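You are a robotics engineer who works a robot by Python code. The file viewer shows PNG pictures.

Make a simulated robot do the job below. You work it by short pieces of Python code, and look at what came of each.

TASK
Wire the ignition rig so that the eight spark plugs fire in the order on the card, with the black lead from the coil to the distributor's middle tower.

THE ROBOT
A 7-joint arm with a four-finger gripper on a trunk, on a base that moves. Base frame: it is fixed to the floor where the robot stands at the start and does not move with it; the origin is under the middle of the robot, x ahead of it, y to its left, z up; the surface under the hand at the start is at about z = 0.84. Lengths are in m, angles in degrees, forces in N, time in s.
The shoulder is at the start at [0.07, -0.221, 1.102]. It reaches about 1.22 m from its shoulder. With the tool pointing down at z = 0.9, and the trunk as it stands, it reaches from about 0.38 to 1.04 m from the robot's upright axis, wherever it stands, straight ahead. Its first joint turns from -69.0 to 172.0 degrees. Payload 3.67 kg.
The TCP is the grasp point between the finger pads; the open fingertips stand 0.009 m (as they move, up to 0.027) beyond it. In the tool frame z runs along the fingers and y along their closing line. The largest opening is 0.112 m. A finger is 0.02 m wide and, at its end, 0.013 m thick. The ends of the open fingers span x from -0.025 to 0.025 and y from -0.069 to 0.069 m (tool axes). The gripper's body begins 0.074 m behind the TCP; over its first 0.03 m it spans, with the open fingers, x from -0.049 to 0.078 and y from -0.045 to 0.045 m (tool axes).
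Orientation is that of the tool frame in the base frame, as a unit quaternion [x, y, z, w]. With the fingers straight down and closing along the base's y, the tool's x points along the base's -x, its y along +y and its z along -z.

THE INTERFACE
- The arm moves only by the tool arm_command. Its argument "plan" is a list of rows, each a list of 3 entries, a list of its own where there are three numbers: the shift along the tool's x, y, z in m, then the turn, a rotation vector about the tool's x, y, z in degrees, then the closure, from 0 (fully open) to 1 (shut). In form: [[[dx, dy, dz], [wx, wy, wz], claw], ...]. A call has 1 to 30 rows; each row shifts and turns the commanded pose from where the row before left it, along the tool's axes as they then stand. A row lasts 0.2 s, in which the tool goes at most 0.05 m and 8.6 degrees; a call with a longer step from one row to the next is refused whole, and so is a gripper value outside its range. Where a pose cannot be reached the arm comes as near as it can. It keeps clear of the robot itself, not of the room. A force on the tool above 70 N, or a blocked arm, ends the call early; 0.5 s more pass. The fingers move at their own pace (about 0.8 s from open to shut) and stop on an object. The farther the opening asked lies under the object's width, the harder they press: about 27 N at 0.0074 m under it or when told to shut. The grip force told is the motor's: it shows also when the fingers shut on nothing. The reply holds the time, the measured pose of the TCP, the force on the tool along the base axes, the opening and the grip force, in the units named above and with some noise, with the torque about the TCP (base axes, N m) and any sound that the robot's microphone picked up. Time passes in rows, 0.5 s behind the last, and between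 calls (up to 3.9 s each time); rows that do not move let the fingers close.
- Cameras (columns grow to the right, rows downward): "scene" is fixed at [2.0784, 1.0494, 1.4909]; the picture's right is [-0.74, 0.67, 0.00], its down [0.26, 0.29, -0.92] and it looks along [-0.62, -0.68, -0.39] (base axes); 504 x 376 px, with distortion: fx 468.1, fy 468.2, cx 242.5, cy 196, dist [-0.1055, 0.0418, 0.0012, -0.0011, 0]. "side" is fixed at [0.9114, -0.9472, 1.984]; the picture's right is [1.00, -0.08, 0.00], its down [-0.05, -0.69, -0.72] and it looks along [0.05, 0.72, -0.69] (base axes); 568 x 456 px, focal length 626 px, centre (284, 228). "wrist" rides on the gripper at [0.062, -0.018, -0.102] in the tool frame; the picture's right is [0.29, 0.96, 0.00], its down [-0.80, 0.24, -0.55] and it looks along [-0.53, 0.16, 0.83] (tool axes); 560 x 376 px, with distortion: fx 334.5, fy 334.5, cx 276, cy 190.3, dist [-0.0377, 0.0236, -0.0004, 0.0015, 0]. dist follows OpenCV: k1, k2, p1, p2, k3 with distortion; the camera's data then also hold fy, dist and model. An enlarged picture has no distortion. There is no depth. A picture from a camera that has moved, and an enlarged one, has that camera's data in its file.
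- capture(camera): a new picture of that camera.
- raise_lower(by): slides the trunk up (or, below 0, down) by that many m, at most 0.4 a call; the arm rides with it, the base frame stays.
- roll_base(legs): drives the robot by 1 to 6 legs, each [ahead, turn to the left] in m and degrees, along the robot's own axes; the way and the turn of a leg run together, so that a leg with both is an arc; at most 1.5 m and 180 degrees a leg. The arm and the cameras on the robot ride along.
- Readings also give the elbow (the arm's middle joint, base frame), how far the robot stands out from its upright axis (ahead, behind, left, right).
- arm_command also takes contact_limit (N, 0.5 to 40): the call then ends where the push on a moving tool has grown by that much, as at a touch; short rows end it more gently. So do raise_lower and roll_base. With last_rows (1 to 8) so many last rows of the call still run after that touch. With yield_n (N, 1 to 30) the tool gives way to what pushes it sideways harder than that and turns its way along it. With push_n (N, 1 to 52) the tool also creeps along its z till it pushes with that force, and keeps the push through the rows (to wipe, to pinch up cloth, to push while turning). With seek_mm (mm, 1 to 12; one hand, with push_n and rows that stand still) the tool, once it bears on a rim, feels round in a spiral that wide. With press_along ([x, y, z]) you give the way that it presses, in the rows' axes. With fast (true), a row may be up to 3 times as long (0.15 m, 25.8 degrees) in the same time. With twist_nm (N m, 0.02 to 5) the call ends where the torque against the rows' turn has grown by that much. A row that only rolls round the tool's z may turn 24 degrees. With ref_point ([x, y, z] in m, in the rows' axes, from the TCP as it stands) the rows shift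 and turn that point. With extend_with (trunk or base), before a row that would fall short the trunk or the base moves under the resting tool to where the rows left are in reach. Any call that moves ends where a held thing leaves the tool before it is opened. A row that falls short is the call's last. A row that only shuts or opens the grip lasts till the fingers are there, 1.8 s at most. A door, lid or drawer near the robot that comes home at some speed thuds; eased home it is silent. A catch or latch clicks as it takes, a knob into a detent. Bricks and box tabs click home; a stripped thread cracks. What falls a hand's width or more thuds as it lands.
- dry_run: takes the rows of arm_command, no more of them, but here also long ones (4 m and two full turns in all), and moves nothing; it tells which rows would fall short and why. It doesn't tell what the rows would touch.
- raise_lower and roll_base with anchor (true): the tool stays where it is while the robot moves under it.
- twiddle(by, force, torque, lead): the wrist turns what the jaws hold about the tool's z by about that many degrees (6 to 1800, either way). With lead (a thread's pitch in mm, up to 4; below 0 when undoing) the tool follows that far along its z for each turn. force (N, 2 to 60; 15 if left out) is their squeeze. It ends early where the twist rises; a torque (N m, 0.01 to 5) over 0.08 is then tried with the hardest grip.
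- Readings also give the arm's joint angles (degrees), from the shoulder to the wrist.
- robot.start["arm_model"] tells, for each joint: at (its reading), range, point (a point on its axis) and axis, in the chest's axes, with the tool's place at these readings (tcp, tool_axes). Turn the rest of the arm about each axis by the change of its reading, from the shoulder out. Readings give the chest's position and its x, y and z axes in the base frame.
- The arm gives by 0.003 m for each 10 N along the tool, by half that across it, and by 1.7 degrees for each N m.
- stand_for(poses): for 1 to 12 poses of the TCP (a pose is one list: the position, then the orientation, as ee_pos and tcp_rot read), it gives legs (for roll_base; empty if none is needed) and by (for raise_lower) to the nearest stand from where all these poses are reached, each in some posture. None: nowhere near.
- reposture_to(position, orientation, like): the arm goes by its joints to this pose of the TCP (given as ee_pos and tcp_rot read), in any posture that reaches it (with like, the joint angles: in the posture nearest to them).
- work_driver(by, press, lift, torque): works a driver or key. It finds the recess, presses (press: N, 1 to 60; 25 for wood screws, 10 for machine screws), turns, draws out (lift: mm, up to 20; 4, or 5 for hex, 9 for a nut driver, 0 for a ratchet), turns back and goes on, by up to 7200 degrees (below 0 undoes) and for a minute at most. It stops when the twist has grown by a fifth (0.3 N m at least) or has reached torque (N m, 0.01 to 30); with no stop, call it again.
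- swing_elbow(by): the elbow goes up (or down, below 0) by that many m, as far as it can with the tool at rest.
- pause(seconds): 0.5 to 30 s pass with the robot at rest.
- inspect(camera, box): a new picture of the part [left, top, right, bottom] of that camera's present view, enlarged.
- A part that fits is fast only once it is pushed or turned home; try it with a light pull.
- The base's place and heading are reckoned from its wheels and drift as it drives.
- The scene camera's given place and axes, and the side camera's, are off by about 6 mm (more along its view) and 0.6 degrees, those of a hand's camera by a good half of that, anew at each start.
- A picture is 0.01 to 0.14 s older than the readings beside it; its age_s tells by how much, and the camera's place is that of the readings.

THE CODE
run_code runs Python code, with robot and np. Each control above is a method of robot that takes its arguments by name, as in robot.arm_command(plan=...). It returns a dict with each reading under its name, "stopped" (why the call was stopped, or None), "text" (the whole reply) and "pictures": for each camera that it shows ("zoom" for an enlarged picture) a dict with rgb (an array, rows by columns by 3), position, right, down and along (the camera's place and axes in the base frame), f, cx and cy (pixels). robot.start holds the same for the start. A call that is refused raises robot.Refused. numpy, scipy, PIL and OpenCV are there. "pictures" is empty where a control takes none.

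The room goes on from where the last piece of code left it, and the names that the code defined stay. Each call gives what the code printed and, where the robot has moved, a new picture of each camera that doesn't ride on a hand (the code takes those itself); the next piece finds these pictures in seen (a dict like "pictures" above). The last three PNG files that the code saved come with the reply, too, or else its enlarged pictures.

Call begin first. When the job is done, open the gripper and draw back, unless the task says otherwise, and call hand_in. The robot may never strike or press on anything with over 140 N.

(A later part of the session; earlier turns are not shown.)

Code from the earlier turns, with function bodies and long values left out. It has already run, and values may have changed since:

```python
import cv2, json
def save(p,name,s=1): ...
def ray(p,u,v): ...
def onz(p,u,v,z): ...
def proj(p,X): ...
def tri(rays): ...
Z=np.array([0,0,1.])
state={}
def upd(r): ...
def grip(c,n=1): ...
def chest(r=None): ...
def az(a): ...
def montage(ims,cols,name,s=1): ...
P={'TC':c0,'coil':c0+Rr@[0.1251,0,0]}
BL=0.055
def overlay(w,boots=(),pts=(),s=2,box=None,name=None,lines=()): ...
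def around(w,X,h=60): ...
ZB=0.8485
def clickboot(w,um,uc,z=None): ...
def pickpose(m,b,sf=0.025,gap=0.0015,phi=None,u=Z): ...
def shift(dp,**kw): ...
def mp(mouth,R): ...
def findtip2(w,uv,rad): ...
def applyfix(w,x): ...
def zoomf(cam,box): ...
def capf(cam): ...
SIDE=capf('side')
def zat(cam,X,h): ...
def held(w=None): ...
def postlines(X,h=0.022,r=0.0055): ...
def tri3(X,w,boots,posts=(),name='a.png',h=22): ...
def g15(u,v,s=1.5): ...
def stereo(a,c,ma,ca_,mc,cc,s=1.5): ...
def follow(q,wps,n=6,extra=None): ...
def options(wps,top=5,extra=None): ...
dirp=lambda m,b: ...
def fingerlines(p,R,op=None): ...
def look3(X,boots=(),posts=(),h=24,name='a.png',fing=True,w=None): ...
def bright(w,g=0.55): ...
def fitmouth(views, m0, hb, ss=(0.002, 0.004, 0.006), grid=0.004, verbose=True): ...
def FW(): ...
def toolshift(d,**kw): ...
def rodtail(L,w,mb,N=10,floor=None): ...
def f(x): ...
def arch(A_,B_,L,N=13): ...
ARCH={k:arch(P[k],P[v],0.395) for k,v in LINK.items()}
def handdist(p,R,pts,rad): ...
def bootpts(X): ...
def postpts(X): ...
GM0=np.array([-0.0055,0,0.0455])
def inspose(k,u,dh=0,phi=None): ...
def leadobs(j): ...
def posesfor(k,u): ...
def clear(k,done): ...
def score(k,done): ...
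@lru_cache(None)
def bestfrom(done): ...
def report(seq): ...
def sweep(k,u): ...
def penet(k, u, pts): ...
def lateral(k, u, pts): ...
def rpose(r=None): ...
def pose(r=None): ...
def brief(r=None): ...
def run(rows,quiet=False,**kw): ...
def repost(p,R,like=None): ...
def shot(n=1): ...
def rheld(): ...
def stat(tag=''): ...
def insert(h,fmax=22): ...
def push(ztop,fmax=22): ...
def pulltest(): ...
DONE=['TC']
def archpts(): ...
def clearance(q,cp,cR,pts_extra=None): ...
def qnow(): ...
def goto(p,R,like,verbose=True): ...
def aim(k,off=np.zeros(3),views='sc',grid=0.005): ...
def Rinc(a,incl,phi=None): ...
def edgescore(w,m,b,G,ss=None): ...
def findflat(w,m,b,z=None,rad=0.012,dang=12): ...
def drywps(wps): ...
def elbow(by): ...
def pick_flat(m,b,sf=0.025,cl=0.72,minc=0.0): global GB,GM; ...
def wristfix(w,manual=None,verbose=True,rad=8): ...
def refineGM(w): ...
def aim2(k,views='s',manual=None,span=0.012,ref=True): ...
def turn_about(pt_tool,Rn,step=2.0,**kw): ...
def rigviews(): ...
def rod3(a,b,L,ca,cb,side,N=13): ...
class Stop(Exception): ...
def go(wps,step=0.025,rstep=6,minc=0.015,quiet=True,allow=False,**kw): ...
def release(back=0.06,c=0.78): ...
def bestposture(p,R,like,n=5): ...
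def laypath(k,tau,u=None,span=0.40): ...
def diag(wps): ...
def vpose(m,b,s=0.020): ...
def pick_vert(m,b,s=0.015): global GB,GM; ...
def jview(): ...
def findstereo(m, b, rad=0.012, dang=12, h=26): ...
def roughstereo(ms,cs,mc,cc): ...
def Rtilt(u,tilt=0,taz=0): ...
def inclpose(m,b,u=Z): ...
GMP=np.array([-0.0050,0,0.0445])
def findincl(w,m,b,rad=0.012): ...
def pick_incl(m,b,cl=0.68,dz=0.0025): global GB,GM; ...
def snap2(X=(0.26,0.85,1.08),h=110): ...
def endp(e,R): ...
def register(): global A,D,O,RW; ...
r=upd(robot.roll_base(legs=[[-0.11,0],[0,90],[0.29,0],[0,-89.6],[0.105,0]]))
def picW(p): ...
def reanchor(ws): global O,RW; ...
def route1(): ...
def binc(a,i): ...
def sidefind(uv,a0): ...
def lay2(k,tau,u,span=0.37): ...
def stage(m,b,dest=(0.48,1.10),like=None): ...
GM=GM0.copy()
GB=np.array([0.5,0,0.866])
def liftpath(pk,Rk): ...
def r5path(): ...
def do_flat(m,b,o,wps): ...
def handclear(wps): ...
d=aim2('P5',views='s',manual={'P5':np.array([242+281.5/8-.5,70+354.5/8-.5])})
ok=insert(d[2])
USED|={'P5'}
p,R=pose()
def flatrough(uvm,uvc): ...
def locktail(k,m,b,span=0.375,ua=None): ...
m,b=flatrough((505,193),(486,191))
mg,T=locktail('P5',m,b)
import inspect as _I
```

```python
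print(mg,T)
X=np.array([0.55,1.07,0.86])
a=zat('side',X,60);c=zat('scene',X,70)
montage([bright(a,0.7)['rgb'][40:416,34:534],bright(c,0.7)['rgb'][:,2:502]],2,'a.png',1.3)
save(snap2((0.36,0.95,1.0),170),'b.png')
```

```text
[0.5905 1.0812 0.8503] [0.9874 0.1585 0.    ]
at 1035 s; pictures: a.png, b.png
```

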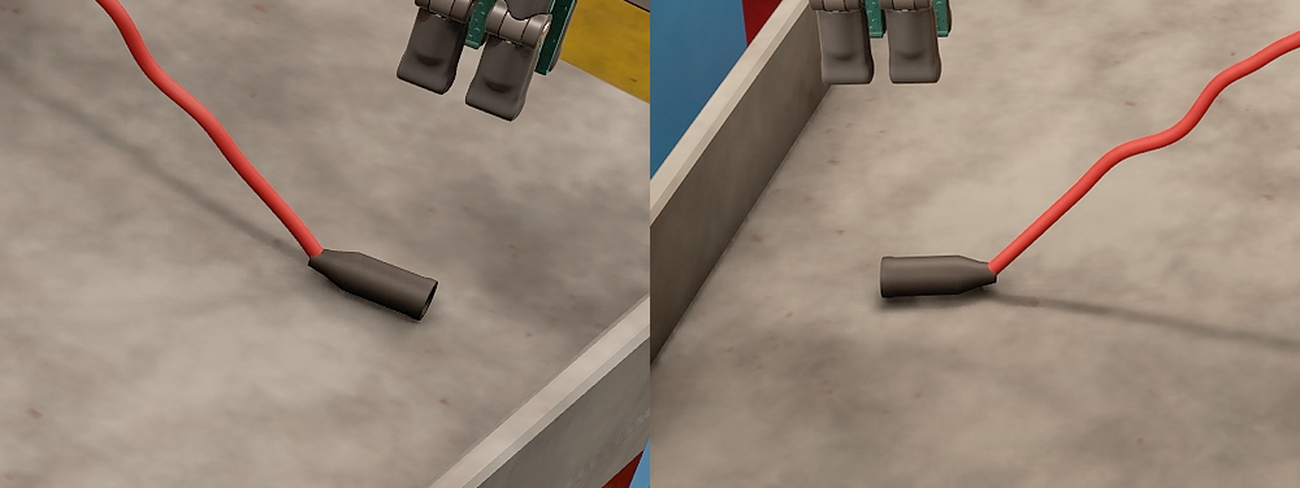

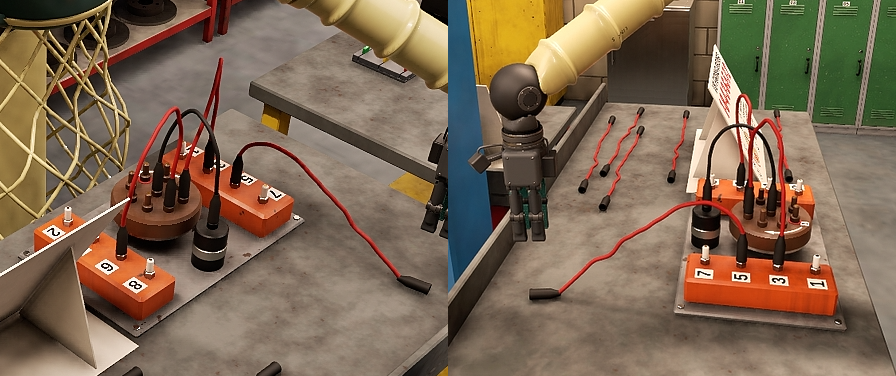

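```python
def cabledir(cone,h=30,r0=0.006,r1=0.045,show=True):
    # direction of the red cable leaving point 'cone' (stereo of two fitted image lines)
    a=zat('side',cone,h);c=zat('scene',cone,h*1.25);N=[];ims=[]
    for v in (a,c):
        rgb=v['rgb'].astype(float);m_=(rgb[...,0]>1.6*rgb[...,1])&(rgb[...,0]>1.6*rgb[...,2])&(rgb[...,0]>110)&(abs(rgb[...,1]-rgb[...,2])<25)
        u0=proj(v,cone)[0];sc=v['f']/np.linalg.norm(cone-v['position'])
        ys,xs=np.nonzero(m_);d=np.hypot(xs-u0[0],ys-u0[1]);k=(d>r0*sc)&(d<r1*sc);pts=np.c_[xs[k],ys[k]].astype(float)
        mu=pts.mean(0);e=np.linalg.svd(pts-mu,full_matrices=False)[2][0]
        if e@(mu-u0)<0:e=-e
        ra=ray(v,*(mu-e*30))[1];rb=ray(v,*(mu+e*30))[1];N.append((np.cross(ra,rb),rb-ra))
        im=bright(v,0.7)['rgb'].copy();cv2.line(im,tuple((mu-e*60).astype(int).tolist()),tuple((mu+e*60).astype(int).tolist()),(0,255,0),1);ims.append(im)
    d=np.cross(N[0][0],N[1][0]);d/=np.linalg.norm(d)
    if d@N[0][1]<0:d=-d
    b=-d;print('cable -> boot dir az %.1f incl %.1f'%(np.degrees(np.arctan2(b[1],b[0])),np.degrees(np.arcsin(-b[2]))))
    if show: montage([ims[0][40:416,34:534],ims[1][:,2:502]],2,'a.png')
    return b
import cv2
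m,b=findstereo(np.array([0.594,1.081,0.847]),az(9))
cb=cabledir(m-b*0.052)
```

```text
stereo boot [0.594  1.0888 0.8422] az 10.0 incl 0.4 score 0.59
cable -> boot dir az 20.5 incl 40.9
at 1035 s; pictures: a.png
```

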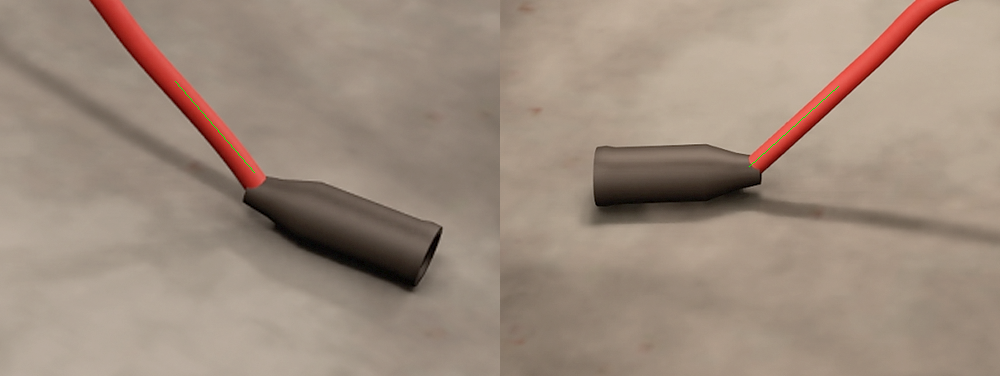

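```python
m[2]=ZB;b=az(10)
pk,Rk=vpose(m,b)
grip(0.68)
go([(pk+[0,0,0.06],Rk)],step=0.015,contact_limit=4)
w=shot();m,b=findflat(w,m,b,ZB,rad=0.014);pick_vert(m,b)
ua=10;base=P['P5']*[1,1,0];T=az(ua)
go([mp(base+T*0.345+Z*0.98,Rinc(ua,0,90))],step=0.012,rstep=3,contact_limit=4)
upd(robot.pause(seconds=1))
hm,hb=held();cb=cabledir(hm-hb*0.052)
```

```text
clear 0.171 t 1039.4 p [0.5745 1.0852 0.927 ] e [ 0.2 -0.2 -0.4] F [ 0.6 -0.  -0.1] open 0.0356 q [94, 4, 47, 56, 121, 58, 31]  
flat boot [0.5874 1.0805 0.8485] az 11.4 score 0.39
clear 0.144 t 1042.0 p [0.5724 1.0775 0.8869] e [-0.3  0.  -0.5] F [ 0.3 -0.1  0.5] open 0.0356 q [91, 4, 47, 54, 120, 57, 28]  
flat boot [0.5878 1.0809 0.8485] az 10.9 score 0.35
t 1044.9 p [0.573  1.0777 0.8686] e [-0.1 -0.1 -0. ] F [-0.1  0.6  0.9] open 0.0356 q [89, 3, 47, 52, 120, 57, 28]  stopped in row 6: the force on the tool changed by as much as was asked; the commanded pose now lies on the row's line, as far along as the tool got
tip z 0.8416
open 0.0183
clear 0.214 t 1052.2 p [0.5515 1.0812 0.9968] e [ 0.9  0.9 -1.8] F [ 0.5 -0.4  0.2] open 0.0183 q [101, 8, 48, 66, 120, 60, 35]  
cable -> boot dir az 35.6 incl 39.0
at 1053 s; pictures: scene, side, a.png
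```

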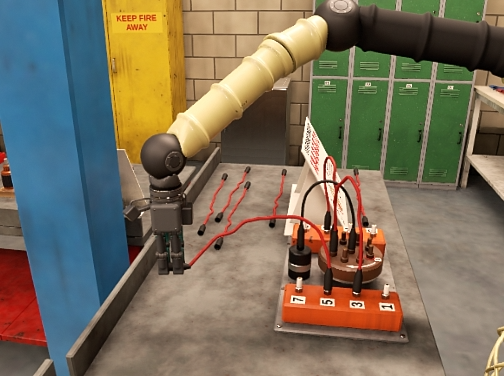

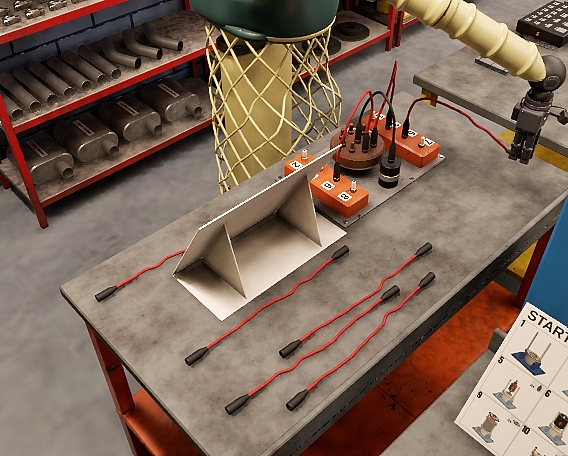

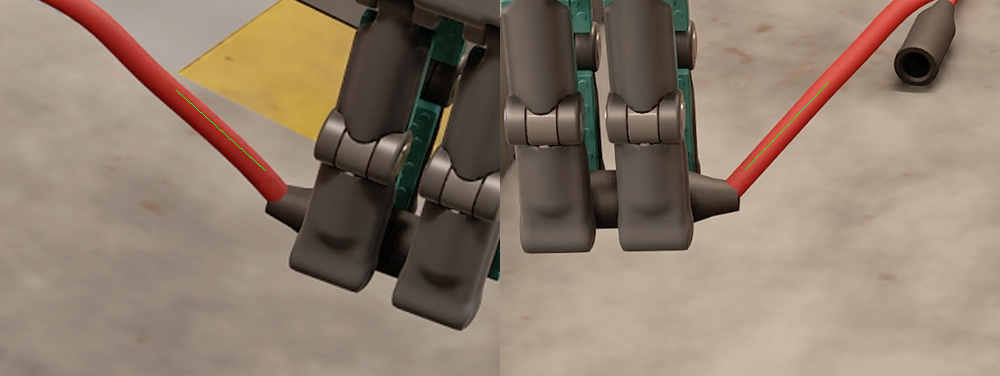

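```python
cone_t=GM-GB*0.052
p,R=pose();c_=p+R@cone_t
Rn=Rinc(34,39,90);pn=c_-Rn@cone_t
print(pn,follow(qnow(),[(pn,Rn)])[:2]);print(drywps([(pn,Rn)]))
r=turn_about(cone_t,Rn,step=3,contact_limit=4,quiet=True);print(r['stopped'])
upd(robot.pause(seconds=1))
hm,hb=held();cb=cabledir(hm-hb*0.052);brief()
```

```text
Traceback (most recent call last):
  File "code115", line 5, in <module>
    print(pn,follow(qnow(),[(pn,Rn)])[:2]);print(drywps([(pn,Rn)]))
             ~~~~~~~~~~~~~~~~~~~~~~~~^^^^
TypeError: 'NoneType' object is not subscriptable
at 1053 s; pictures: none, as the robot has not moved
```

```python
for aa in (20,28,35):
    for inc in (25,30,35,39):
        Rn=Rinc(aa,inc,90);pn=c_-Rn@cone_t;f=follow(qnow(),[(pn,Rn)]);print(aa,inc,None if f is None else (round(f[0],3),round(f[1]),f[2][-1]))
print(robot.start['arm_model'])
```

```text
20 25 (np.float64(0.128), 18, array([ 88.,  -5.,  50.,  31., 129.,  94.,   9.]))
20 30 (np.float64(0.065), 10, array([ 82., -12.,  49.,  12., 128., 104.,   1.]))
20 35 None
20 39 None
28 25 (np.float64(0.13), 17, array([ 89.,  -6.,  50.,  32., 126.,  94.,   3.]))
28 30 (np.float64(0.079), 11, array([ 84., -12.,  48.,  17., 126., 103.,  -3.]))
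28 35 None
28 39 None
35 25 (np.float64(0.135), 17, array([ 89.,  -6.,  49.,  34., 124.,  93.,  -2.]))
35 30 (np.float64(0.093), 12, array([ 85., -11.,  48.,  22., 124., 101.,  -7.]))
35 35 None
35 39 None
{'at': [168.0, -0.67, 16.9, 106.25, -3.22, -62.1, 18.19], 'range': [[-66.0, 170.0], [-23.0, 147.0], [-147.0, 147.0], [2.0, 144.0], [-164.0, 164.0], [-115.0, 115.0], [-172.0, 172.0]], 'point': [[0.0699, -0.1359, 0.0001], [0.0699, -0.2212, 0.0001], [0.1023, -0.2194, 0.1527], [0.2121, -0.2044, 0.5014], [0.358, -0.1587, 0.4618], [0.632, -0.0687, 0.309], [0.632, -0.0687, 0.254]], 'axis': [[0.0, -1.0, 0.0002], [0.9782, 0.0, -0.2078], [0.2078, 0.0119, 0.9781], [-0.2867, 0.9567, 0.0493], [0.8397, 0.2757, -0.4679], [0.3121, -0.95, 0.0003], [0.0002, -0.0002, -1.0]], 'slides': [False, False, False, False, False, False, False], 'tcp': [0.6321, -0.0688, 0.0875], 'tool_axes': [[-1.0, 0.0001, -0.0002], [0.0001, 1.0, -0.0002], [0.0002, -0.0002, -1.0]]}
at 1053 s; pictures: none, as the robot has not moved
```

```python
def conepose(c_,a,inc):
    Rn=Rinc(a,inc,90);return (np.array(c_)-Rn@cone_t,Rn)
print(c_)
wp=conepose(base+az(10)*0.265+Z*1.06,28,25)
f=follow(qnow(),[wp]);print(f)
go([wp],step=0.01,rstep=3,contact_limit=4)
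upd(robot.pause(seconds=1))
hm,hb=held();cb=cabledir(hm-hb*0.052)
```

```text
[0.5141 1.0739 0.9795]
(np.float64(0.2194340914620586), np.float64(22.3539392076527), [array([ 98.,  -0.,  51.,  49., 128.,  93.,  10.])])
clear 0.219 t 1056.4 p [0.5242 1.0879 1.0604] e [ 1.  -0.3 -0.9] F [-0.2  0.8 -0.7] open 0.0183 q [98, 0, 52, 49, 128, 93, 10]  
cable -> boot dir az -34.4 incl -19.2
at 1057 s; pictures: scene, side, a.png
```

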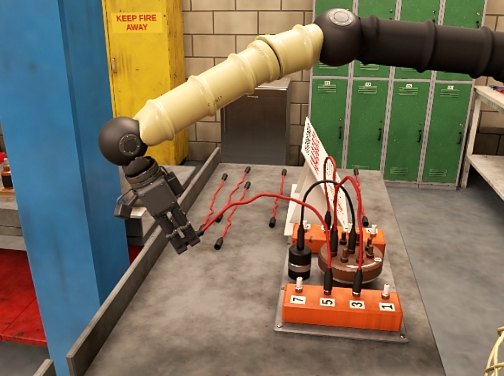

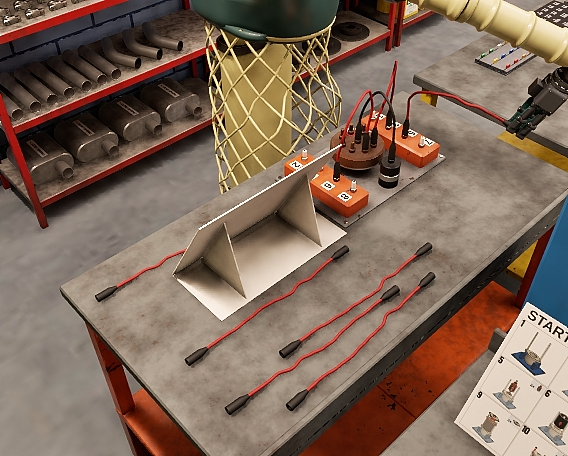

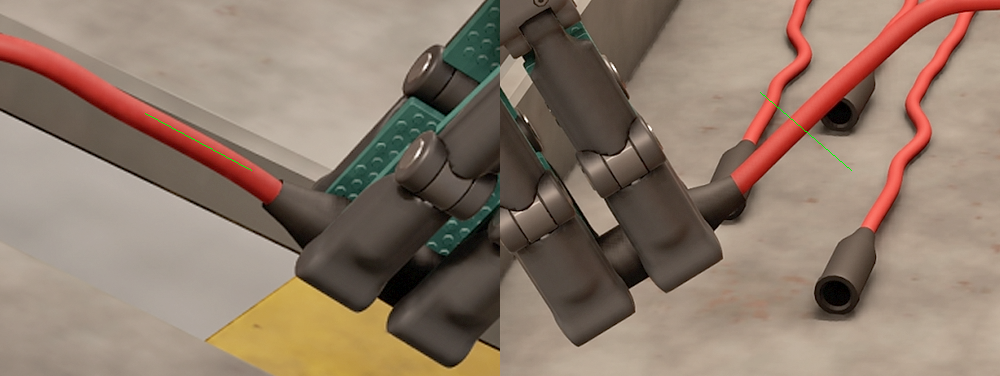

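```python
from scipy import ndimage as ndi
def cabledir(cone,b0=None,h=30,show=True):
    a=zat('side',cone,h);c=zat('scene',cone,h*1.25);N=[];ims=[]
    for v in (a,c):
        rgb=v['rgb'].astype(float);m_=(rgb[...,0]>1.5*rgb[...,1])&(rgb[...,0]>1.5*rgb[...,2])&(rgb[...,0]>90)&(abs(rgb[...,1]-rgb[...,2])<25)
        D=ndi.distance_transform_edt(ndi.binary_closing(m_,iterations=2))
        u0=proj(v,cone)[0];sc=v['f']/np.linalg.norm(cone-v['position']);D=np.minimum(D,0.0036*sc)
        best=(-1,)
        ss=np.linspace(0.008,0.038,14)*sc
        for th in np.radians(np.arange(0,360,1.5)):
            e=np.array([np.cos(th),np.sin(th)]);n=np.array([-e[1],e[0]])
            for o in np.arange(-0.005,0.0051,0.0005)*sc:
                pts=u0+o*n+ss[:,None]*e;s=ndi.map_coordinates(D,[pts[:,1],pts[:,0]],order=1).mean()
                if s>best[0]: best=(s,e,u0+o*n)
        s,e,mu=best
        ra=ray(v,*(mu))[1];rb=ray(v,*(mu+e*60))[1];N.append((np.cross(ra,rb),rb-ra))
        im=bright(v,0.7)['rgb'].copy();cv2.line(im,tuple((mu).astype(int).tolist()),tuple((mu+e*120).astype(int).tolist()),(0,255,0),1);ims.append(im)
    d=np.cross(N[0][0],N[1][0]);d/=np.linalg.norm(d)
    if d@N[0][1]<0:d=-d
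    b=-d;print('cable -> boot dir az %.1f incl %.1f'%(np.degrees(np.arctan2(b[1],b[0])),np.degrees(np.arcsin(-b[2]))),'' if b0 is None else 'kink %.1f'%np.degrees(np.arccos(b@b0)))
    if show: montage([ims[0][40:416,34:534],ims[1][:,2:502]],2,'a.png')
    return b
cb=cabledir(hm-hb*0.052,hb)
```

```text
cable -> boot dir az 45.9 incl 30.8 kink 16.8
at 1057 s; pictures: a.png
```

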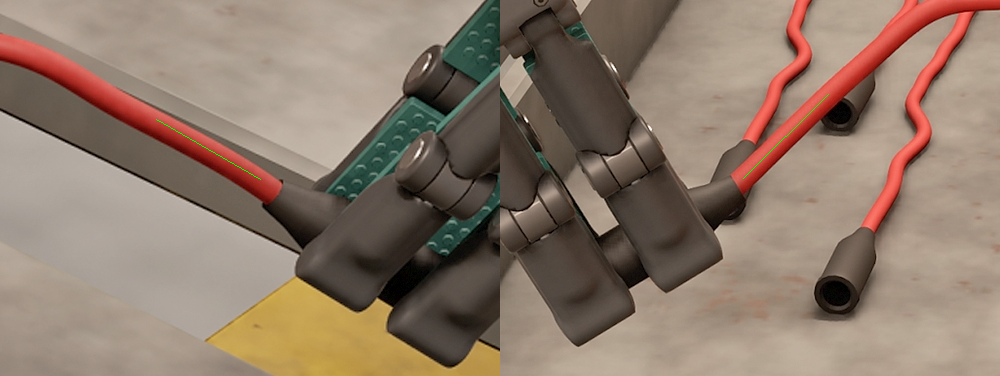

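```python
c_=pose()[0]+pose()[1]@cone_t
wp=conepose(c_,46,32);f=follow(qnow(),[wp]);print(f)
r=turn_about(cone_t,wp[1],step=2,contact_limit=4,quiet=True);print(r['stopped'])
upd(robot.pause(seconds=1));hm,hb=held();cb=cabledir(hm-hb*0.052,hb)
wp=conepose(c_,22,10)
r=turn_about(cone_t,wp[1],step=2.5,contact_limit=4,quiet=True);print(r['stopped'])
upd(robot.pause(seconds=1));hm,hb=held();cb=cabledir(hm-hb*0.052,hb)
```

```text
(np.float64(0.1962300760100566), np.float64(15.674704415488662), [array([ 97.,  -5.,  50.,  45., 122.,  99.,  -6.])])
None
cable -> boot dir az 51.8 incl 26.3 kink 7.6
None
cable -> boot dir az 33.9 incl 18.4 kink 14.2
at 1065 s; pictures: scene, side, a.png
```

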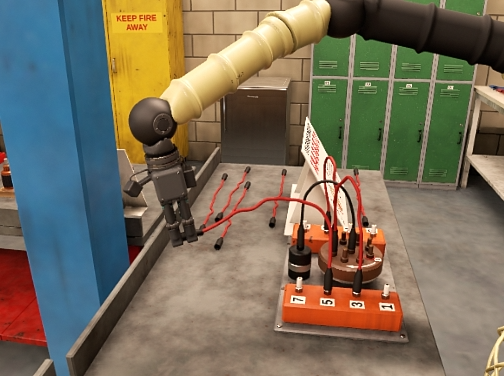

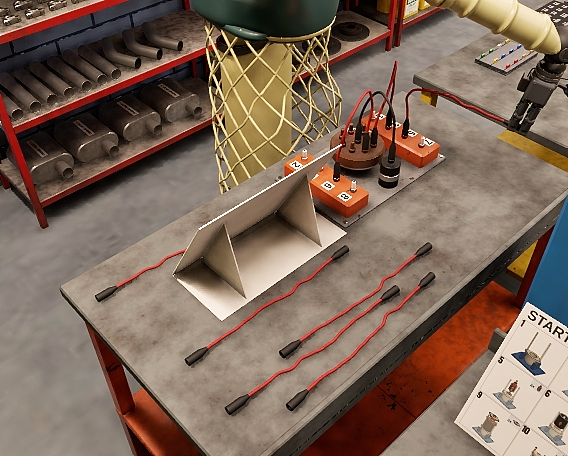

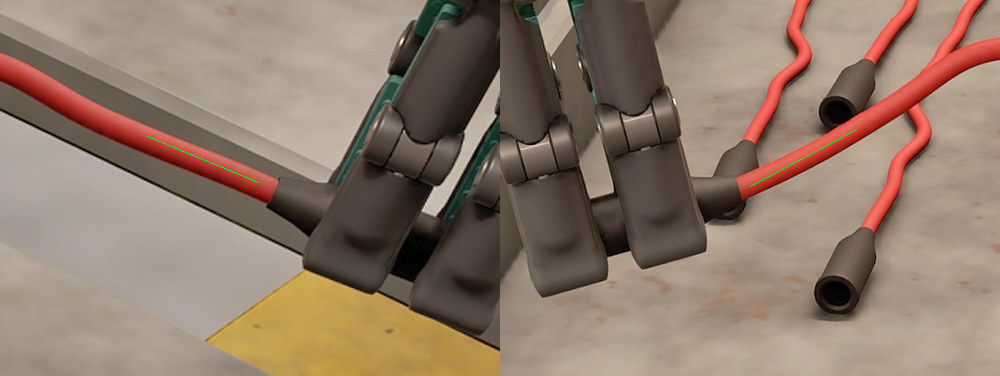

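```python
def setdown(k,ua,span=0.375,ba=None):
    base=P[k]*[1,1,0];T=az(ua);ba=ua if ba is None else ba
    go([mp(base+T*0.35+Z*0.95,Rinc(ba,0,90)),mp(base+T*span+Z*0.8615,Rinc(ba,0,90))],step=0.012,rstep=3,contact_limit=4)
    r=shift([0,0,-0.018],step=0.002,contact_limit=2.5,quiet=True);shift([0,0,0.001],quiet=True)
    mg=held()[0];grip(0.74,2);upd(robot.pause(seconds=1.5))
    go([(pose()[0]+[0,0,0.05],pose()[1])],step=0.01,contact_limit=3);go([(pose()[0]+[0,0,0.08],pose()[1])]);upd(robot.pause(seconds=1.5))
    X=mg-T*0.02+Z*0.01;a=zat('side',X,34);c=zat('scene',X,45);state['ac']=(a,c);montage([a['rgb'][40:416,32:536],c],2,'a.png');return mg,T
mg,T=setdown('P5',9,0.37,16)
```

```text
clear 0.132 t 1074.0 p [0.5764 1.076  0.8789] e [ 0.  -0.4 -1.3] F [-0.2  0.3  0. ] open 0.0183 q [89, 4, 49, 52, 118, 58, 24]  
t 1076.1 p [0.5764 1.0759 0.8678] e [ 0.  -0.5  0. ] F [0.9 0.5 1.4] open 0.0183 q [88, 4, 49, 51, 118, 58, 23]  stopped in row 8: the force on the tool changed by as much as was asked; the commanded pose now lies on the row's line, as far along as the tool got
clear 0.156 t 1081.6 p [0.5754 1.0768 0.9189] e [-0.8  0.3  0.1] F [-0.4  0.7 -0.1] open 0.0284 q [92, 5, 50, 55, 118, 60, 25]  
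clear 0.205 t 1082.8 p [0.5746 1.0775 1.    ] e [-1.2  0.8  0.9] F [-0.5  0.4 -0.3] open 0.0284 q [98, 7, 51, 60, 118, 63, 26]
at 1084 s; pictures: scene, side, a.png
```

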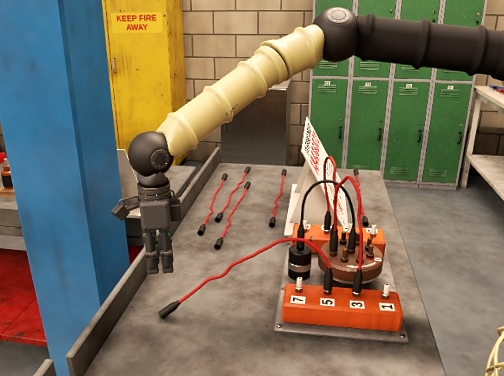

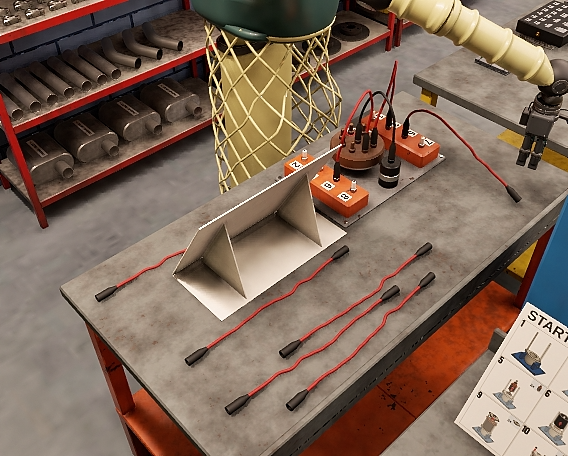

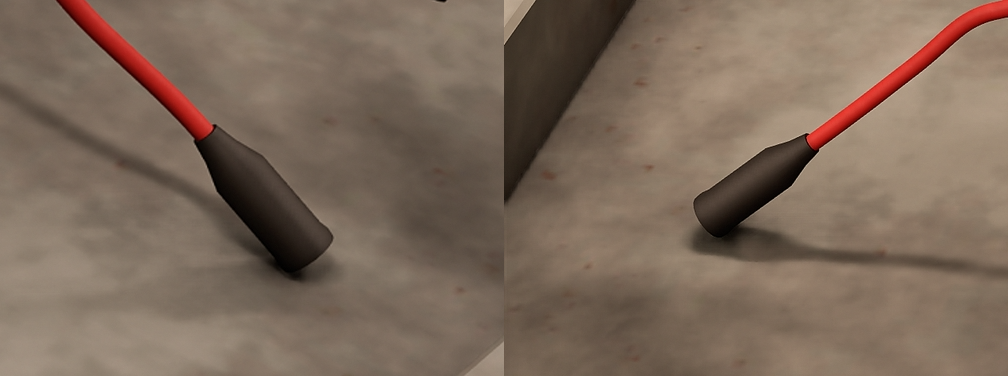

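```python
a,c=state['ac']
def ac_find(ma,ca,mc,cc):
    a,c=state['ac']
    m,e=tri([ray(a,ma[0]+32,ma[1]+40),ray(c,mc[0]-504,mc[1])]);k,e2=tri([ray(a,ca[0]+32,ca[1]+40),ray(c,cc[0]-504,cc[1])])
    b=(m-k)/np.linalg.norm(m-k);print('len',np.linalg.norm(m-k).round(4),e,e2);return findstereo((m+k)/2+b*BL/2,b,rad=0.006,dang=8)
m,b=ac_find((310,250),(205,130),(708,217),(812,140))
print({k:v.round(4) for k,v in P.items()});print(USED,DONE);print(GM0,GMP)
print(ARCH['TC'][::4].round(3))
```

```text
len 0.0556 [0.0007203139224691737, 0.0007203139224689204] [0.00045590559715609914, 0.00045590559715617254]
stereo boot [0.5941 1.0792 0.8446] az 14.3 incl 37.5 score 0.65
{'TC': array([0.166 , 0.8765, 0.9592]), 'coil': array([0.2911, 0.8745, 0.9592]), 'T1': array([0.1222, 0.8954, 0.9592]), 'T2': array([0.1484, 0.9209, 0.9592]), 'T3': array([0.185 , 0.9203, 0.9592]), 'T4': array([0.2105, 0.8941, 0.9592]), 'T5': array([0.2099, 0.8575, 0.9592]), 'T6': array([0.1836, 0.832 , 0.9592]), 'T7': array([0.147 , 0.8326, 0.9592]), 'T8': array([0.1216, 0.8589, 0.9592]), 'P1': array([0.0994, 1.0247, 0.9332]), 'P2': array([0.0947, 0.7304, 0.9332]), 'P3': array([0.1623, 1.0237, 0.9332]), 'P4': array([0.1577, 0.7294, 0.9332]), 'P5': array([0.2253, 1.0227, 0.9332]), 'P6': array([0.2207, 0.7284, 0.9332]), 'P7': array([0.2883, 1.0218, 0.9332]), 'P8': array([0.2837, 0.7274, 0.9332])}
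{'T4', 'P3', 'T5', 'coil', 'P6', 'TC', 'P5'} ['TC', 'T5', 'T4']
[-0.0055  0.      0.0455] [-0.005   0.      0.0445]
[[0.166 0.876 0.992]
 [0.165 0.882 1.022]
 [0.169 0.887 1.052]
 [0.18  0.891 1.08 ]
 [0.201 0.893 1.101]
 [0.229 0.893 1.109]
 [0.257 0.892 1.101]
 [0.277 0.889 1.08 ]
 [0.288 0.885 1.052]
 [0.292 0.88  1.022]
 [0.291 0.874 0.992]]
at 1084 s; pictures: a.png
```

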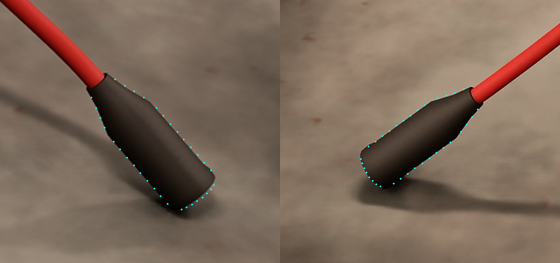

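```python
GM=GM0.copy();GB=np.array([0.5,0,0.866])
print(ARCH['T4'][::4].round(3));print(ARCH['T5'][::4].round(3))
pk,Rk=inclpose(m+[0,0,0.0025],b)
def carryT6(uf=-181):
    return [mp([0.56,1.07,0.95],Rinc(14,50)),mp([0.47,1.03,1.05],Rtilt(0,25,0)),mp([0.40,0.96,1.10],Rtilt(-45,20,-20)),mp([0.36,0.91,1.135],Rtilt(-90,25,-40)),
      mp([0.28,0.885,1.15],Rtilt(-130,25,-65)),mp([0.19,0.87,1.15],Rtilt(max(uf,-165),25,-100)),mp([0.160,0.835,1.11],Rtilt(uf,12,-105)),mp([0.170,0.83,1.04],Rtilt(uf)),mp(P['T6']+Z*0.03,Rtilt(uf)),inspose('T6',uf)]
for uf in (-181,-150,-120):
    wps=[(pk-0.06*Rk[:,2]+[0,0,0.25],Rk),(pk-0.06*Rk[:,2],Rk),(pk,Rk)]+carryT6(uf)
    print(uf);op=options(wps,3);handclear(wps[2:])
```

```text
[[0.21  0.894 0.992]
 [0.211 0.893 1.024]
 [0.211 0.895 1.057]
 [0.208 0.902 1.091]
 [0.203 0.917 1.121]
 [0.195 0.939 1.145]
 [0.185 0.967 1.155]
 [0.175 0.995 1.149]
 [0.166 1.018 1.129]
 [0.161 1.031 1.099]
 [0.159 1.035 1.065]
 [0.159 1.033 1.03 ]
 [0.161 1.028 0.997]
 [0.162 1.024 0.966]]
[[0.21  0.857 0.992]
 [0.212 0.864 1.024]
 [0.214 0.867 1.057]
 [0.217 0.865 1.088]
 [0.22  0.855 1.116]
 [0.223 0.834 1.137]
 [0.226 0.806 1.146]
 [0.228 0.776 1.14 ]
 [0.23  0.751 1.121]
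 [0.23  0.735 1.093]
 [0.228 0.728 1.062]
 [0.226 0.727 1.03 ]
 [0.224 0.728 0.998]
 [0.221 0.728 0.966]]
-181
hand to arches mm [213, 213, 200, 113, 77, 36, 25, 34, 29, 10, 2]
-150
hand to arches mm [213, 213, 200, 113, 77, 36, 25, 31, 30, 22, 14]
-120
hand to arches mm [213, 213, 200, 113, 77, 36, 24, 27, 27, 24, 22]
at 1084 s; pictures: none, as the robot has not moved
```

```python
wps=[(pk-0.06*Rk[:,2]+[0,0,0.25],Rk),(pk-0.06*Rk[:,2],Rk),(pk,Rk)]+carryT6(-150)
diag(wps);print(chest())
```

```text
0 [0.56  1.07  1.196] 14 [(0.33, [134, -16, 5, 85, 15, -26, 169]), (0.33, [134, -16, 5, 85, 15, -26, 169])]
1 [0.56  1.07  0.946] 14 [(0.189, [113, -16, 3, 79, 13, -11, 169]), (0.189, [113, -16, 3, 79, 13, -11, 169])]
2 [0.582 1.076 0.89 ] 14 [(0.169, [106, -17, 1, 71, 14, -12, 169]), (0.169, [106, -17, 1, 71, 14, -12, 169])]
3 [0.558 1.069 0.996] 14 [(0.236, [115, -20, -2, 73, 18, -32, 169]), (0.236, [115, -20, -2, 73, 18, -32, 169])]
4 [0.479 1.03  1.095] 11 [(0.284, [126, -12, 7, 82, 3, -48, -169]), (0.276, [117, 10, 38, 82, -45, -58, -139])]
5 [0.406 0.945 1.143] 12 [(0.245, [136, -15, -8, 100, 44, -47, -166]), (0.245, [136, -15, -8, 100, 44, -48, -167])]
6 [0.346 0.893 1.175] 14 [(0.188, [142, 29, 21, 121, 109, 20, 148]), (0.188, [146, 17, 11, 121, -28, -9, -70])]
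7 [0.255 0.88  1.188] 11 [(0.197, [155, -20, -5, 138, -52, 23, 9]), (0.197, [155, -9, 0, 138, -29, 15, -19])]
8 [0.169 0.874 1.19 ] 0 []
9 [0.138 0.829 1.15 ] 0 []
10 [0.146 0.816 1.077] 0 []
11 [0.16  0.818 1.026] 0 []
12 [0.16  0.818 0.974] 12 [(0.117, [117, 61, 23, 140, 27, 39, -105]), (0.117, [99, 71, 46, 140, 36, 46, -122])]
(array([-0.3509,  1.0736,  1.3726]), array([[ 0.9999,  0.0161,  0.0002],
       [-0.0161,  0.9999, -0.0002],
       [-0.0003,  0.0002,  1.    ]]))
at 1084 s; pictures: none, as the robot has not moved
```

```python
import io,contextlib,time
_chest0=chest if '_chest0' not in globals() else _chest0
COFF=np.zeros(3)
def chest():
    cp,cR=_chest0();return cp+COFF,cR
def trystands(wps,offs,top=1):
    global COFF
    res=[]
    try:
        for o in offs:
            COFF=np.array(o,float)
            with contextlib.redirect_stdout(io.StringIO()): op=options(wps,0)
            print(o,[(round(float(x[0]),3),round(float(x[1])),x[2].round(0).astype(int).tolist()) for x in op[:top]]);res.append((o,op))
    finally: COFF=np.zeros(3)
    return res
t0=time.time()
res=trystands(wps,[(0,0,-0.25),(0,0,-0.15),(-0.08,0,0),(-0.08,0,-0.12),(-0.15,0,-0.05),(-0.15,0,-0.15)],2);print(time.time()-t0)
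```

```text
(0, 0, -0.25) []
(0, 0, -0.15) []
(-0.08, 0, 0) [(0.1, 5, [117, 8, 42, 69, -58, -45, -149]), (0.091, 5, [112, 12, 52, 69, -69, -50, -145])]
(-0.08, 0, -0.12) [(0.087, 3, [123, 8, 44, 66, -52, -53, -154]), (0.07, 3, [118, 12, 56, 66, -65, -59, -149])]
(-0.15, 0, -0.05) [(0.021, 3, [112, 4, 46, 50, -52, -54, -161]), (0.013, 5, [108, 7, 57, 50, -64, -59, -157])]
(-0.15, 0, -0.15) [(0.014, 4, [116, 3, 47, 46, -49, -61, -164]), (0.008, 6, [112, 6, 59, 46, -62, -66, -161])]
2.3437397480010986
at 1084 s; pictures: none, as the robot has not moved
```

```python
for uf in (-150,-120):
    wps=[(pk-0.06*Rk[:,2]+[0,0,0.15],Rk),(pk-0.06*Rk[:,2],Rk),(pk,Rk)]+carryT6(uf)
    print(uf);res=trystands(wps,[(0,0,0),(0,0,0.06),(-0.04,0,0),(-0.06,0,0),(-0.06,0,0.05),(-0.08,0,0),(-0.1,0,0.03),(0,0.15,0),(-0.05,0.1,0),(-0.08,-0.1,0)],2)
```

```text
-150
(0, 0, 0) []
(0, 0, 0.06) []
(-0.04, 0, 0) []
(-0.06, 0, 0) []
(-0.06, 0, 0.05) [(0.111, 3, [106, 10, 45, 72, -75, -39, -138]), (0.117, 3, [109, 7, 38, 72, -67, -35, -140])]
(-0.08, 0, 0) [(0.099, 5, [110, 7, 40, 68, -63, -39, -145]), (0.092, 5, [107, 10, 48, 68, -72, -44, -142])]
(-0.1, 0, 0.03) [(0.079, 8, [106, 6, 41, 63, -63, -40, -148]), (0.072, 6, [103, 9, 49, 63, -72, -44, -145])]
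(0, 0.15, 0) []
(-0.05, 0.1, 0) [(0.117, 4, [114, 16, 37, 78, -66, -35, -146]), (0.089, 4, [103, 25, 60, 78, -88, -51, -141])]
(-0.08, -0.1, 0) [(0.085, 3, [108, -1, 42, 62, -61, -42, -143]), (0.077, 3, [105, 2, 51, 62, -72, -47, -140])]
-120
(0, 0, 0) []
(0, 0, 0.06) []
(-0.04, 0, 0) [(0.08, 7, [114, 8, 38, 77, -66, -36, -139]), (0.08, 7, [111, 12, 45, 77, -74, -41, -136])]
(-0.06, 0, 0) [(0.08, 10, [112, 8, 39, 73, -64, -38, -142]), (0.08, 10, [103, 16, 59, 73, -85, -50, -137])]
(-0.06, 0, 0.05) [(0.08, 10, [109, 7, 38, 72, -67, -35, -140]), (0.08, 10, [100, 15, 57, 72, -86, -47, -136])]
(-0.08, 0, 0) [(0.08, 12, [110, 7, 40, 68, -63, -39, -145]), (0.08, 12, [107, 10, 48, 68, -72, -44, -142])]
(-0.1, 0, 0.03) [(0.079, 13, [106, 6, 41, 63, -63, -40, -148]), (0.072, 10, [103, 9, 49, 63, -72, -44, -145])]
(0, 0.15, 0) [(0.08, 8, [105, 33, 58, 89, -92, -50, -137]), (0.071, 8, [98, 36, 70, 89, -98, -57, -138])]
(-0.05, 0.1, 0) [(0.08, 12, [103, 25, 60, 78, -88, -51, -141]), (0.08, 12, [114, 16, 37, 78, -66, -35, -146])]
(-0.08, -0.1, 0) [(0.08, 9, [108, -1, 42, 62, -61, -42, -143]), (0.08, 7, [107, 0, 44, 62, 116, 43, 38])]
at 1084 s; pictures: none, as the robot has not moved
```

```python
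go([(pose()[0]+[-0.03,0,0.22],pose()[1])])
```

```text
clear 0.334 t 1086.5 p [0.5469 1.0785 1.2183] e [ 0.8  1.5 -0.6] F [-0.1 -0.4  0.1] open 0.0284 q [113, 12, 56, 70, 122, 74, 29]
at 1086 s; pictures: scene, side
```

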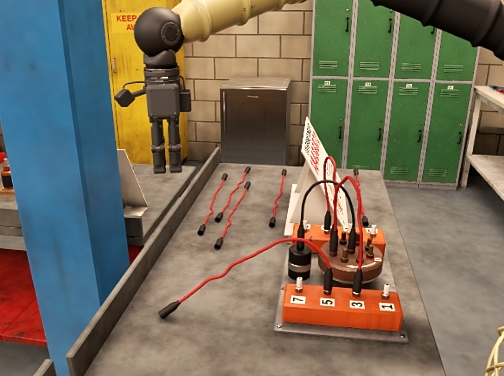

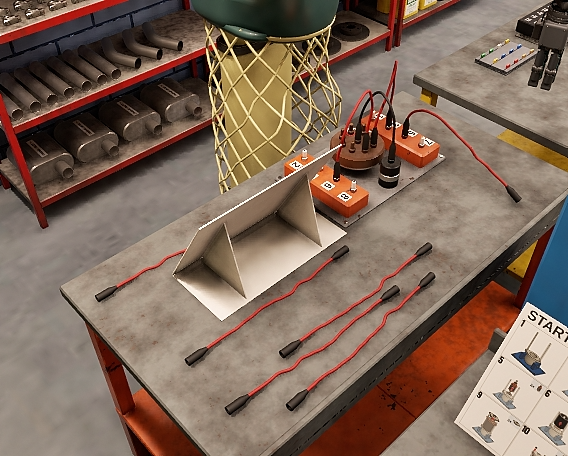

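```python
def basemove(legs):
    r=upd(robot.roll_base(legs=legs));state['cmd']=rpose();print(r['stopped'],chest()[0].round(3));brief()
def trunk(by,**kw):
    r=upd(robot.raise_lower(by=by,**kw));state['cmd']=rpose();print(r['stopped'],chest()[0].round(3));brief()
basemove([[-0.08,0]])
wps=[(pk-0.06*Rk[:,2]+[0,0,0.26],Rk),(pk-0.06*Rk[:,2],Rk),(pk,Rk)]+carryT6(-120)
op=options(wps,4)
```

```text
None [-0.429  1.074  1.372]
t 1088.1 p [0.4675 1.0793 1.216 ] e [0. 0. 0.] F [ 1.2 -0.6 -0.5] open 0.0284 q [113, 12, 56, 70, 122, 74, 29]  
0.08 12 [ 117.    8.   42.   69.  -58.  -45. -149.] -> [127.  39.   8. 124. -34.   2. -56.]
0.08 12 [ 113.   12.   52.   69.  -69.  -51. -145.] -> [127.  35.   5. 124. -71.   5. -17.]
0.08 12 [116.  10.  46.  69. 117.  48.  33.] -> [127.  38.   7. 124. 133.  -3. 138.]
0.073 12 [ 107.   16.   64.   69.  -80.  -58. -143.] -> [ 113.   62.   35.  124. -100.  -26.   -3.]
at 1088 s; pictures: scene, side
```

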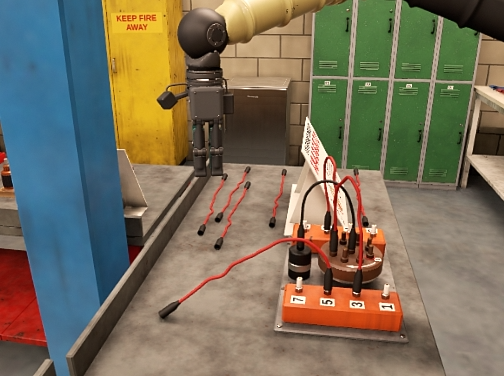

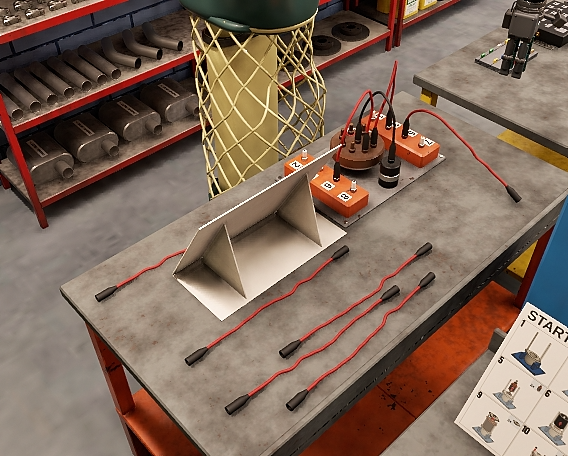

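```python
goto(*wps[0],op[2][2]);go([wps[1]],step=0.03)
ok=drywps(wps[2:]);print(ok)
if ok: w=pick_incl(m,b)
```

```text
joint path clearance 0.254 zmin 1.204 q [116.  10.  46.  69. 117.  48.  33.]
t 1089.5 p [0.5607 1.0712 1.2055] e [ 1.   0.8 -0. ] F [-0.5  0.3  0.1] open 0.0284 q [114, 11, 48, 68, 116, 49, 33]  
clear 0.132 t 1091.8 p [0.5603 1.0704 0.9438] e [ 0.5 -0.1 -1.4] F [-0.2  0.1  0.1] open 0.0284 q [98, 6, 42, 62, 108, 35, 38]  
dry: 14 every row is in reach
True
clear 0.139 t 1093.0 p [0.5601 1.0695 0.9584] e [ 0.3 -0.8  0.7] F [-0.4  0.1  0.1] open 0.0355 q [99, 7, 42, 63, 108, 36, 38]  
incl boot [0.584  1.0752 0.8471] az 13.7 score 0.44
clear 0.115 t 1095.5 p [0.5635 1.0703 0.9193] e [0.7 0.3 0.9] F [ 0.8  0.5 -0.8] open 0.0355 q [96, 6, 42, 60, 107, 35, 37]  
incl boot [0.5846 1.075  0.8471] az 14.1 score 0.41
clear 0.102 t 1097.2 p [0.5689 1.0725 0.8989] e [-0.5  1.  -0.1] F [-0.7 -0.2  0.8] open 0.0355 q [94, 5, 42, 57, 108, 35, 36]  
incl boot [0.5841 1.0749 0.8471] az 13.2 score 0.39
clear 0.097 t 1098.7 p [0.5722 1.0722 0.8898] e [ 0.2  0.1 -0.3] F [ 0.2 -1.  -0.6] open 0.0355 q [92, 4, 42, 55, 108, 34, 37]  
incl boot [0.584  1.075  0.8471] az 13.5 score 0.44
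GM [-0.0051  0.      0.0445] GB [0.5001 0.     0.8659] open 0.0185
in-hand shift along, side mm -0.2 -0.8 score 0.9
at 1101 s; pictures: scene, side, a.png
```

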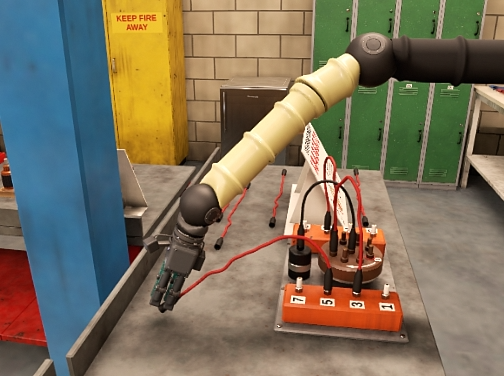

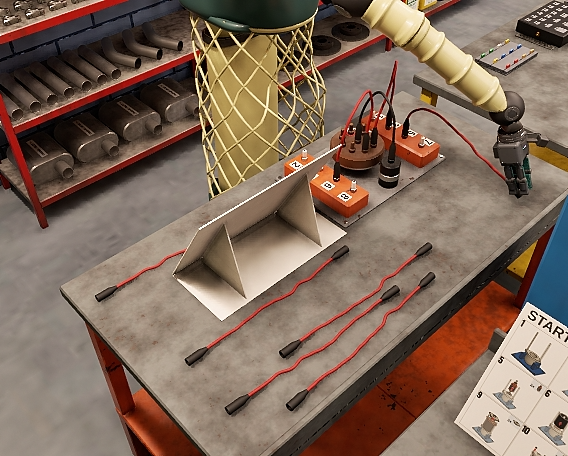

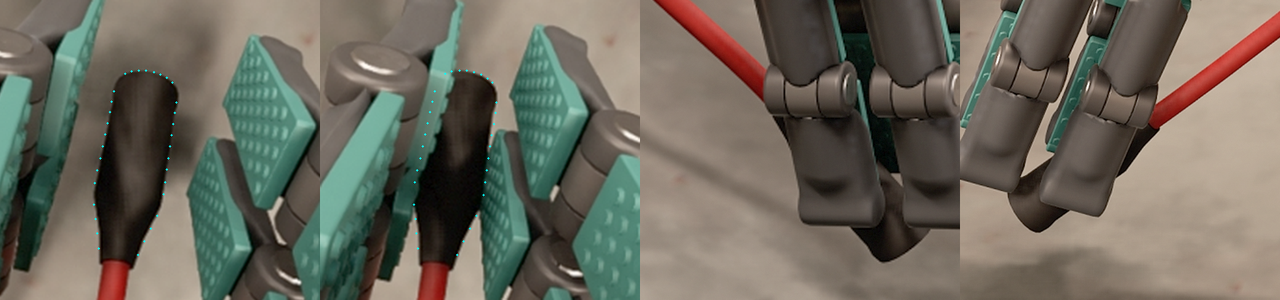

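```python
cw=carryT6(-120);ims=[]
go(cw[:2],step=0.012,rstep=3,contact_limit=4);ims.append(snap2((0.33,0.95,1.08),120))
go(cw[2:4],step=0.012,rstep=3,contact_limit=4);ims.append(snap2((0.30,0.92,1.08),110))
save(np.vstack(ims),'a.png')
```

```text
clear 0.237 t 1111.1 p [0.4791 1.0293 1.0937] e [ 0.1 -0.5 -0.1] F [-0.5 -1.   0.1] open 0.0185 q [107, 11, 48, 65, 127, 69, 38]  
clear 0.188 t 1120.2 p [0.3454 0.8949 1.1745] e [-0.5  0.6  0.1] F [ 0.  -0.4  0.5] open 0.0185 q [138, 24, 21, 109, 130, 20, 127]
at 1121 s; pictures: scene, side, a.png
```

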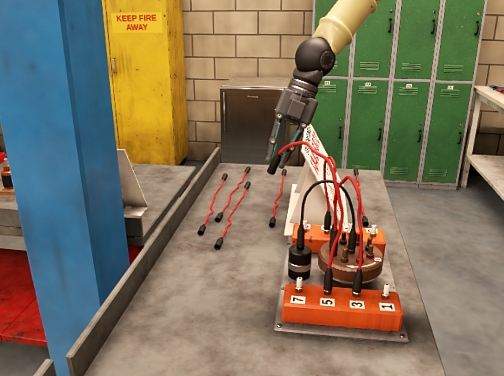

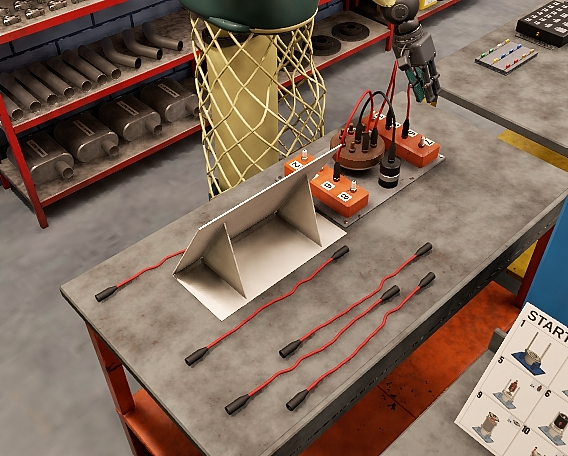

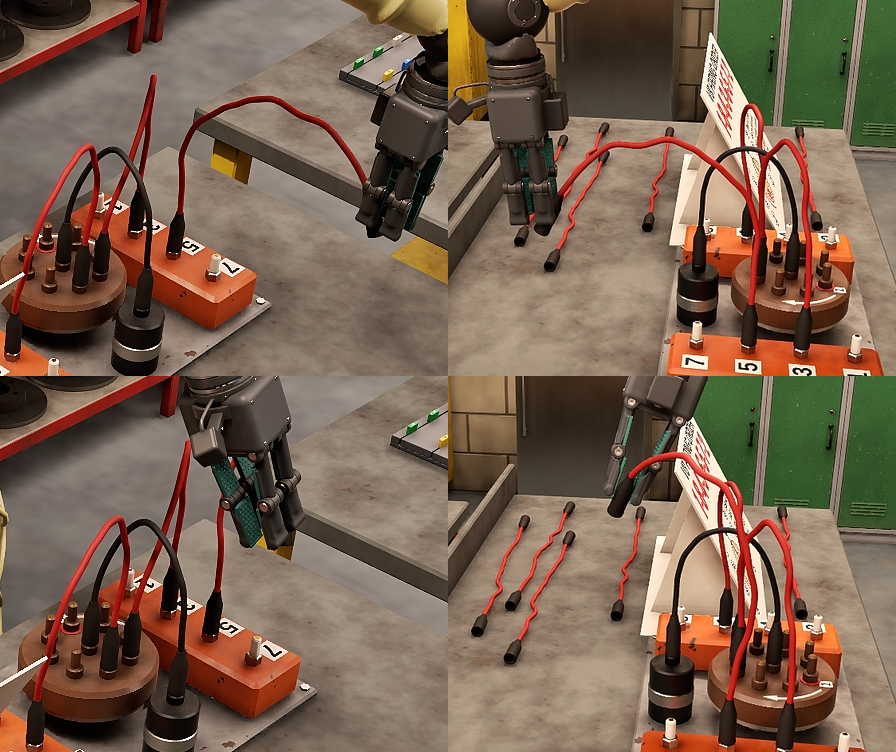

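```python
ims=[]
go(cw[4:6],step=0.01,rstep=3,contact_limit=4);ims.append(snap2((0.21,0.9,1.09),100))
go(cw[6:7],step=0.01,rstep=3,contact_limit=4);ims.append(snap2((0.21,0.9,1.09),100))
save(np.vstack(ims),'a.png')
```

```text
clear 0.227 t 1131.6 p [0.1793 0.8644 1.1922] e [ 0.3 -0.2 -0.7] F [-0.4 -1.  -0.9] open 0.0185 q [154, 9, 7, 128, 145, 18, 152]  
clear 0.197 t 1135.4 p [0.1498 0.8191 1.15  ] e [ 0.9 -0.5 -0.4] F [-0.2 -0.5  0.5] open 0.0185 q [151, 26, 3, 132, 141, 12, 144]
at 1135 s; pictures: scene, side, a.png
```

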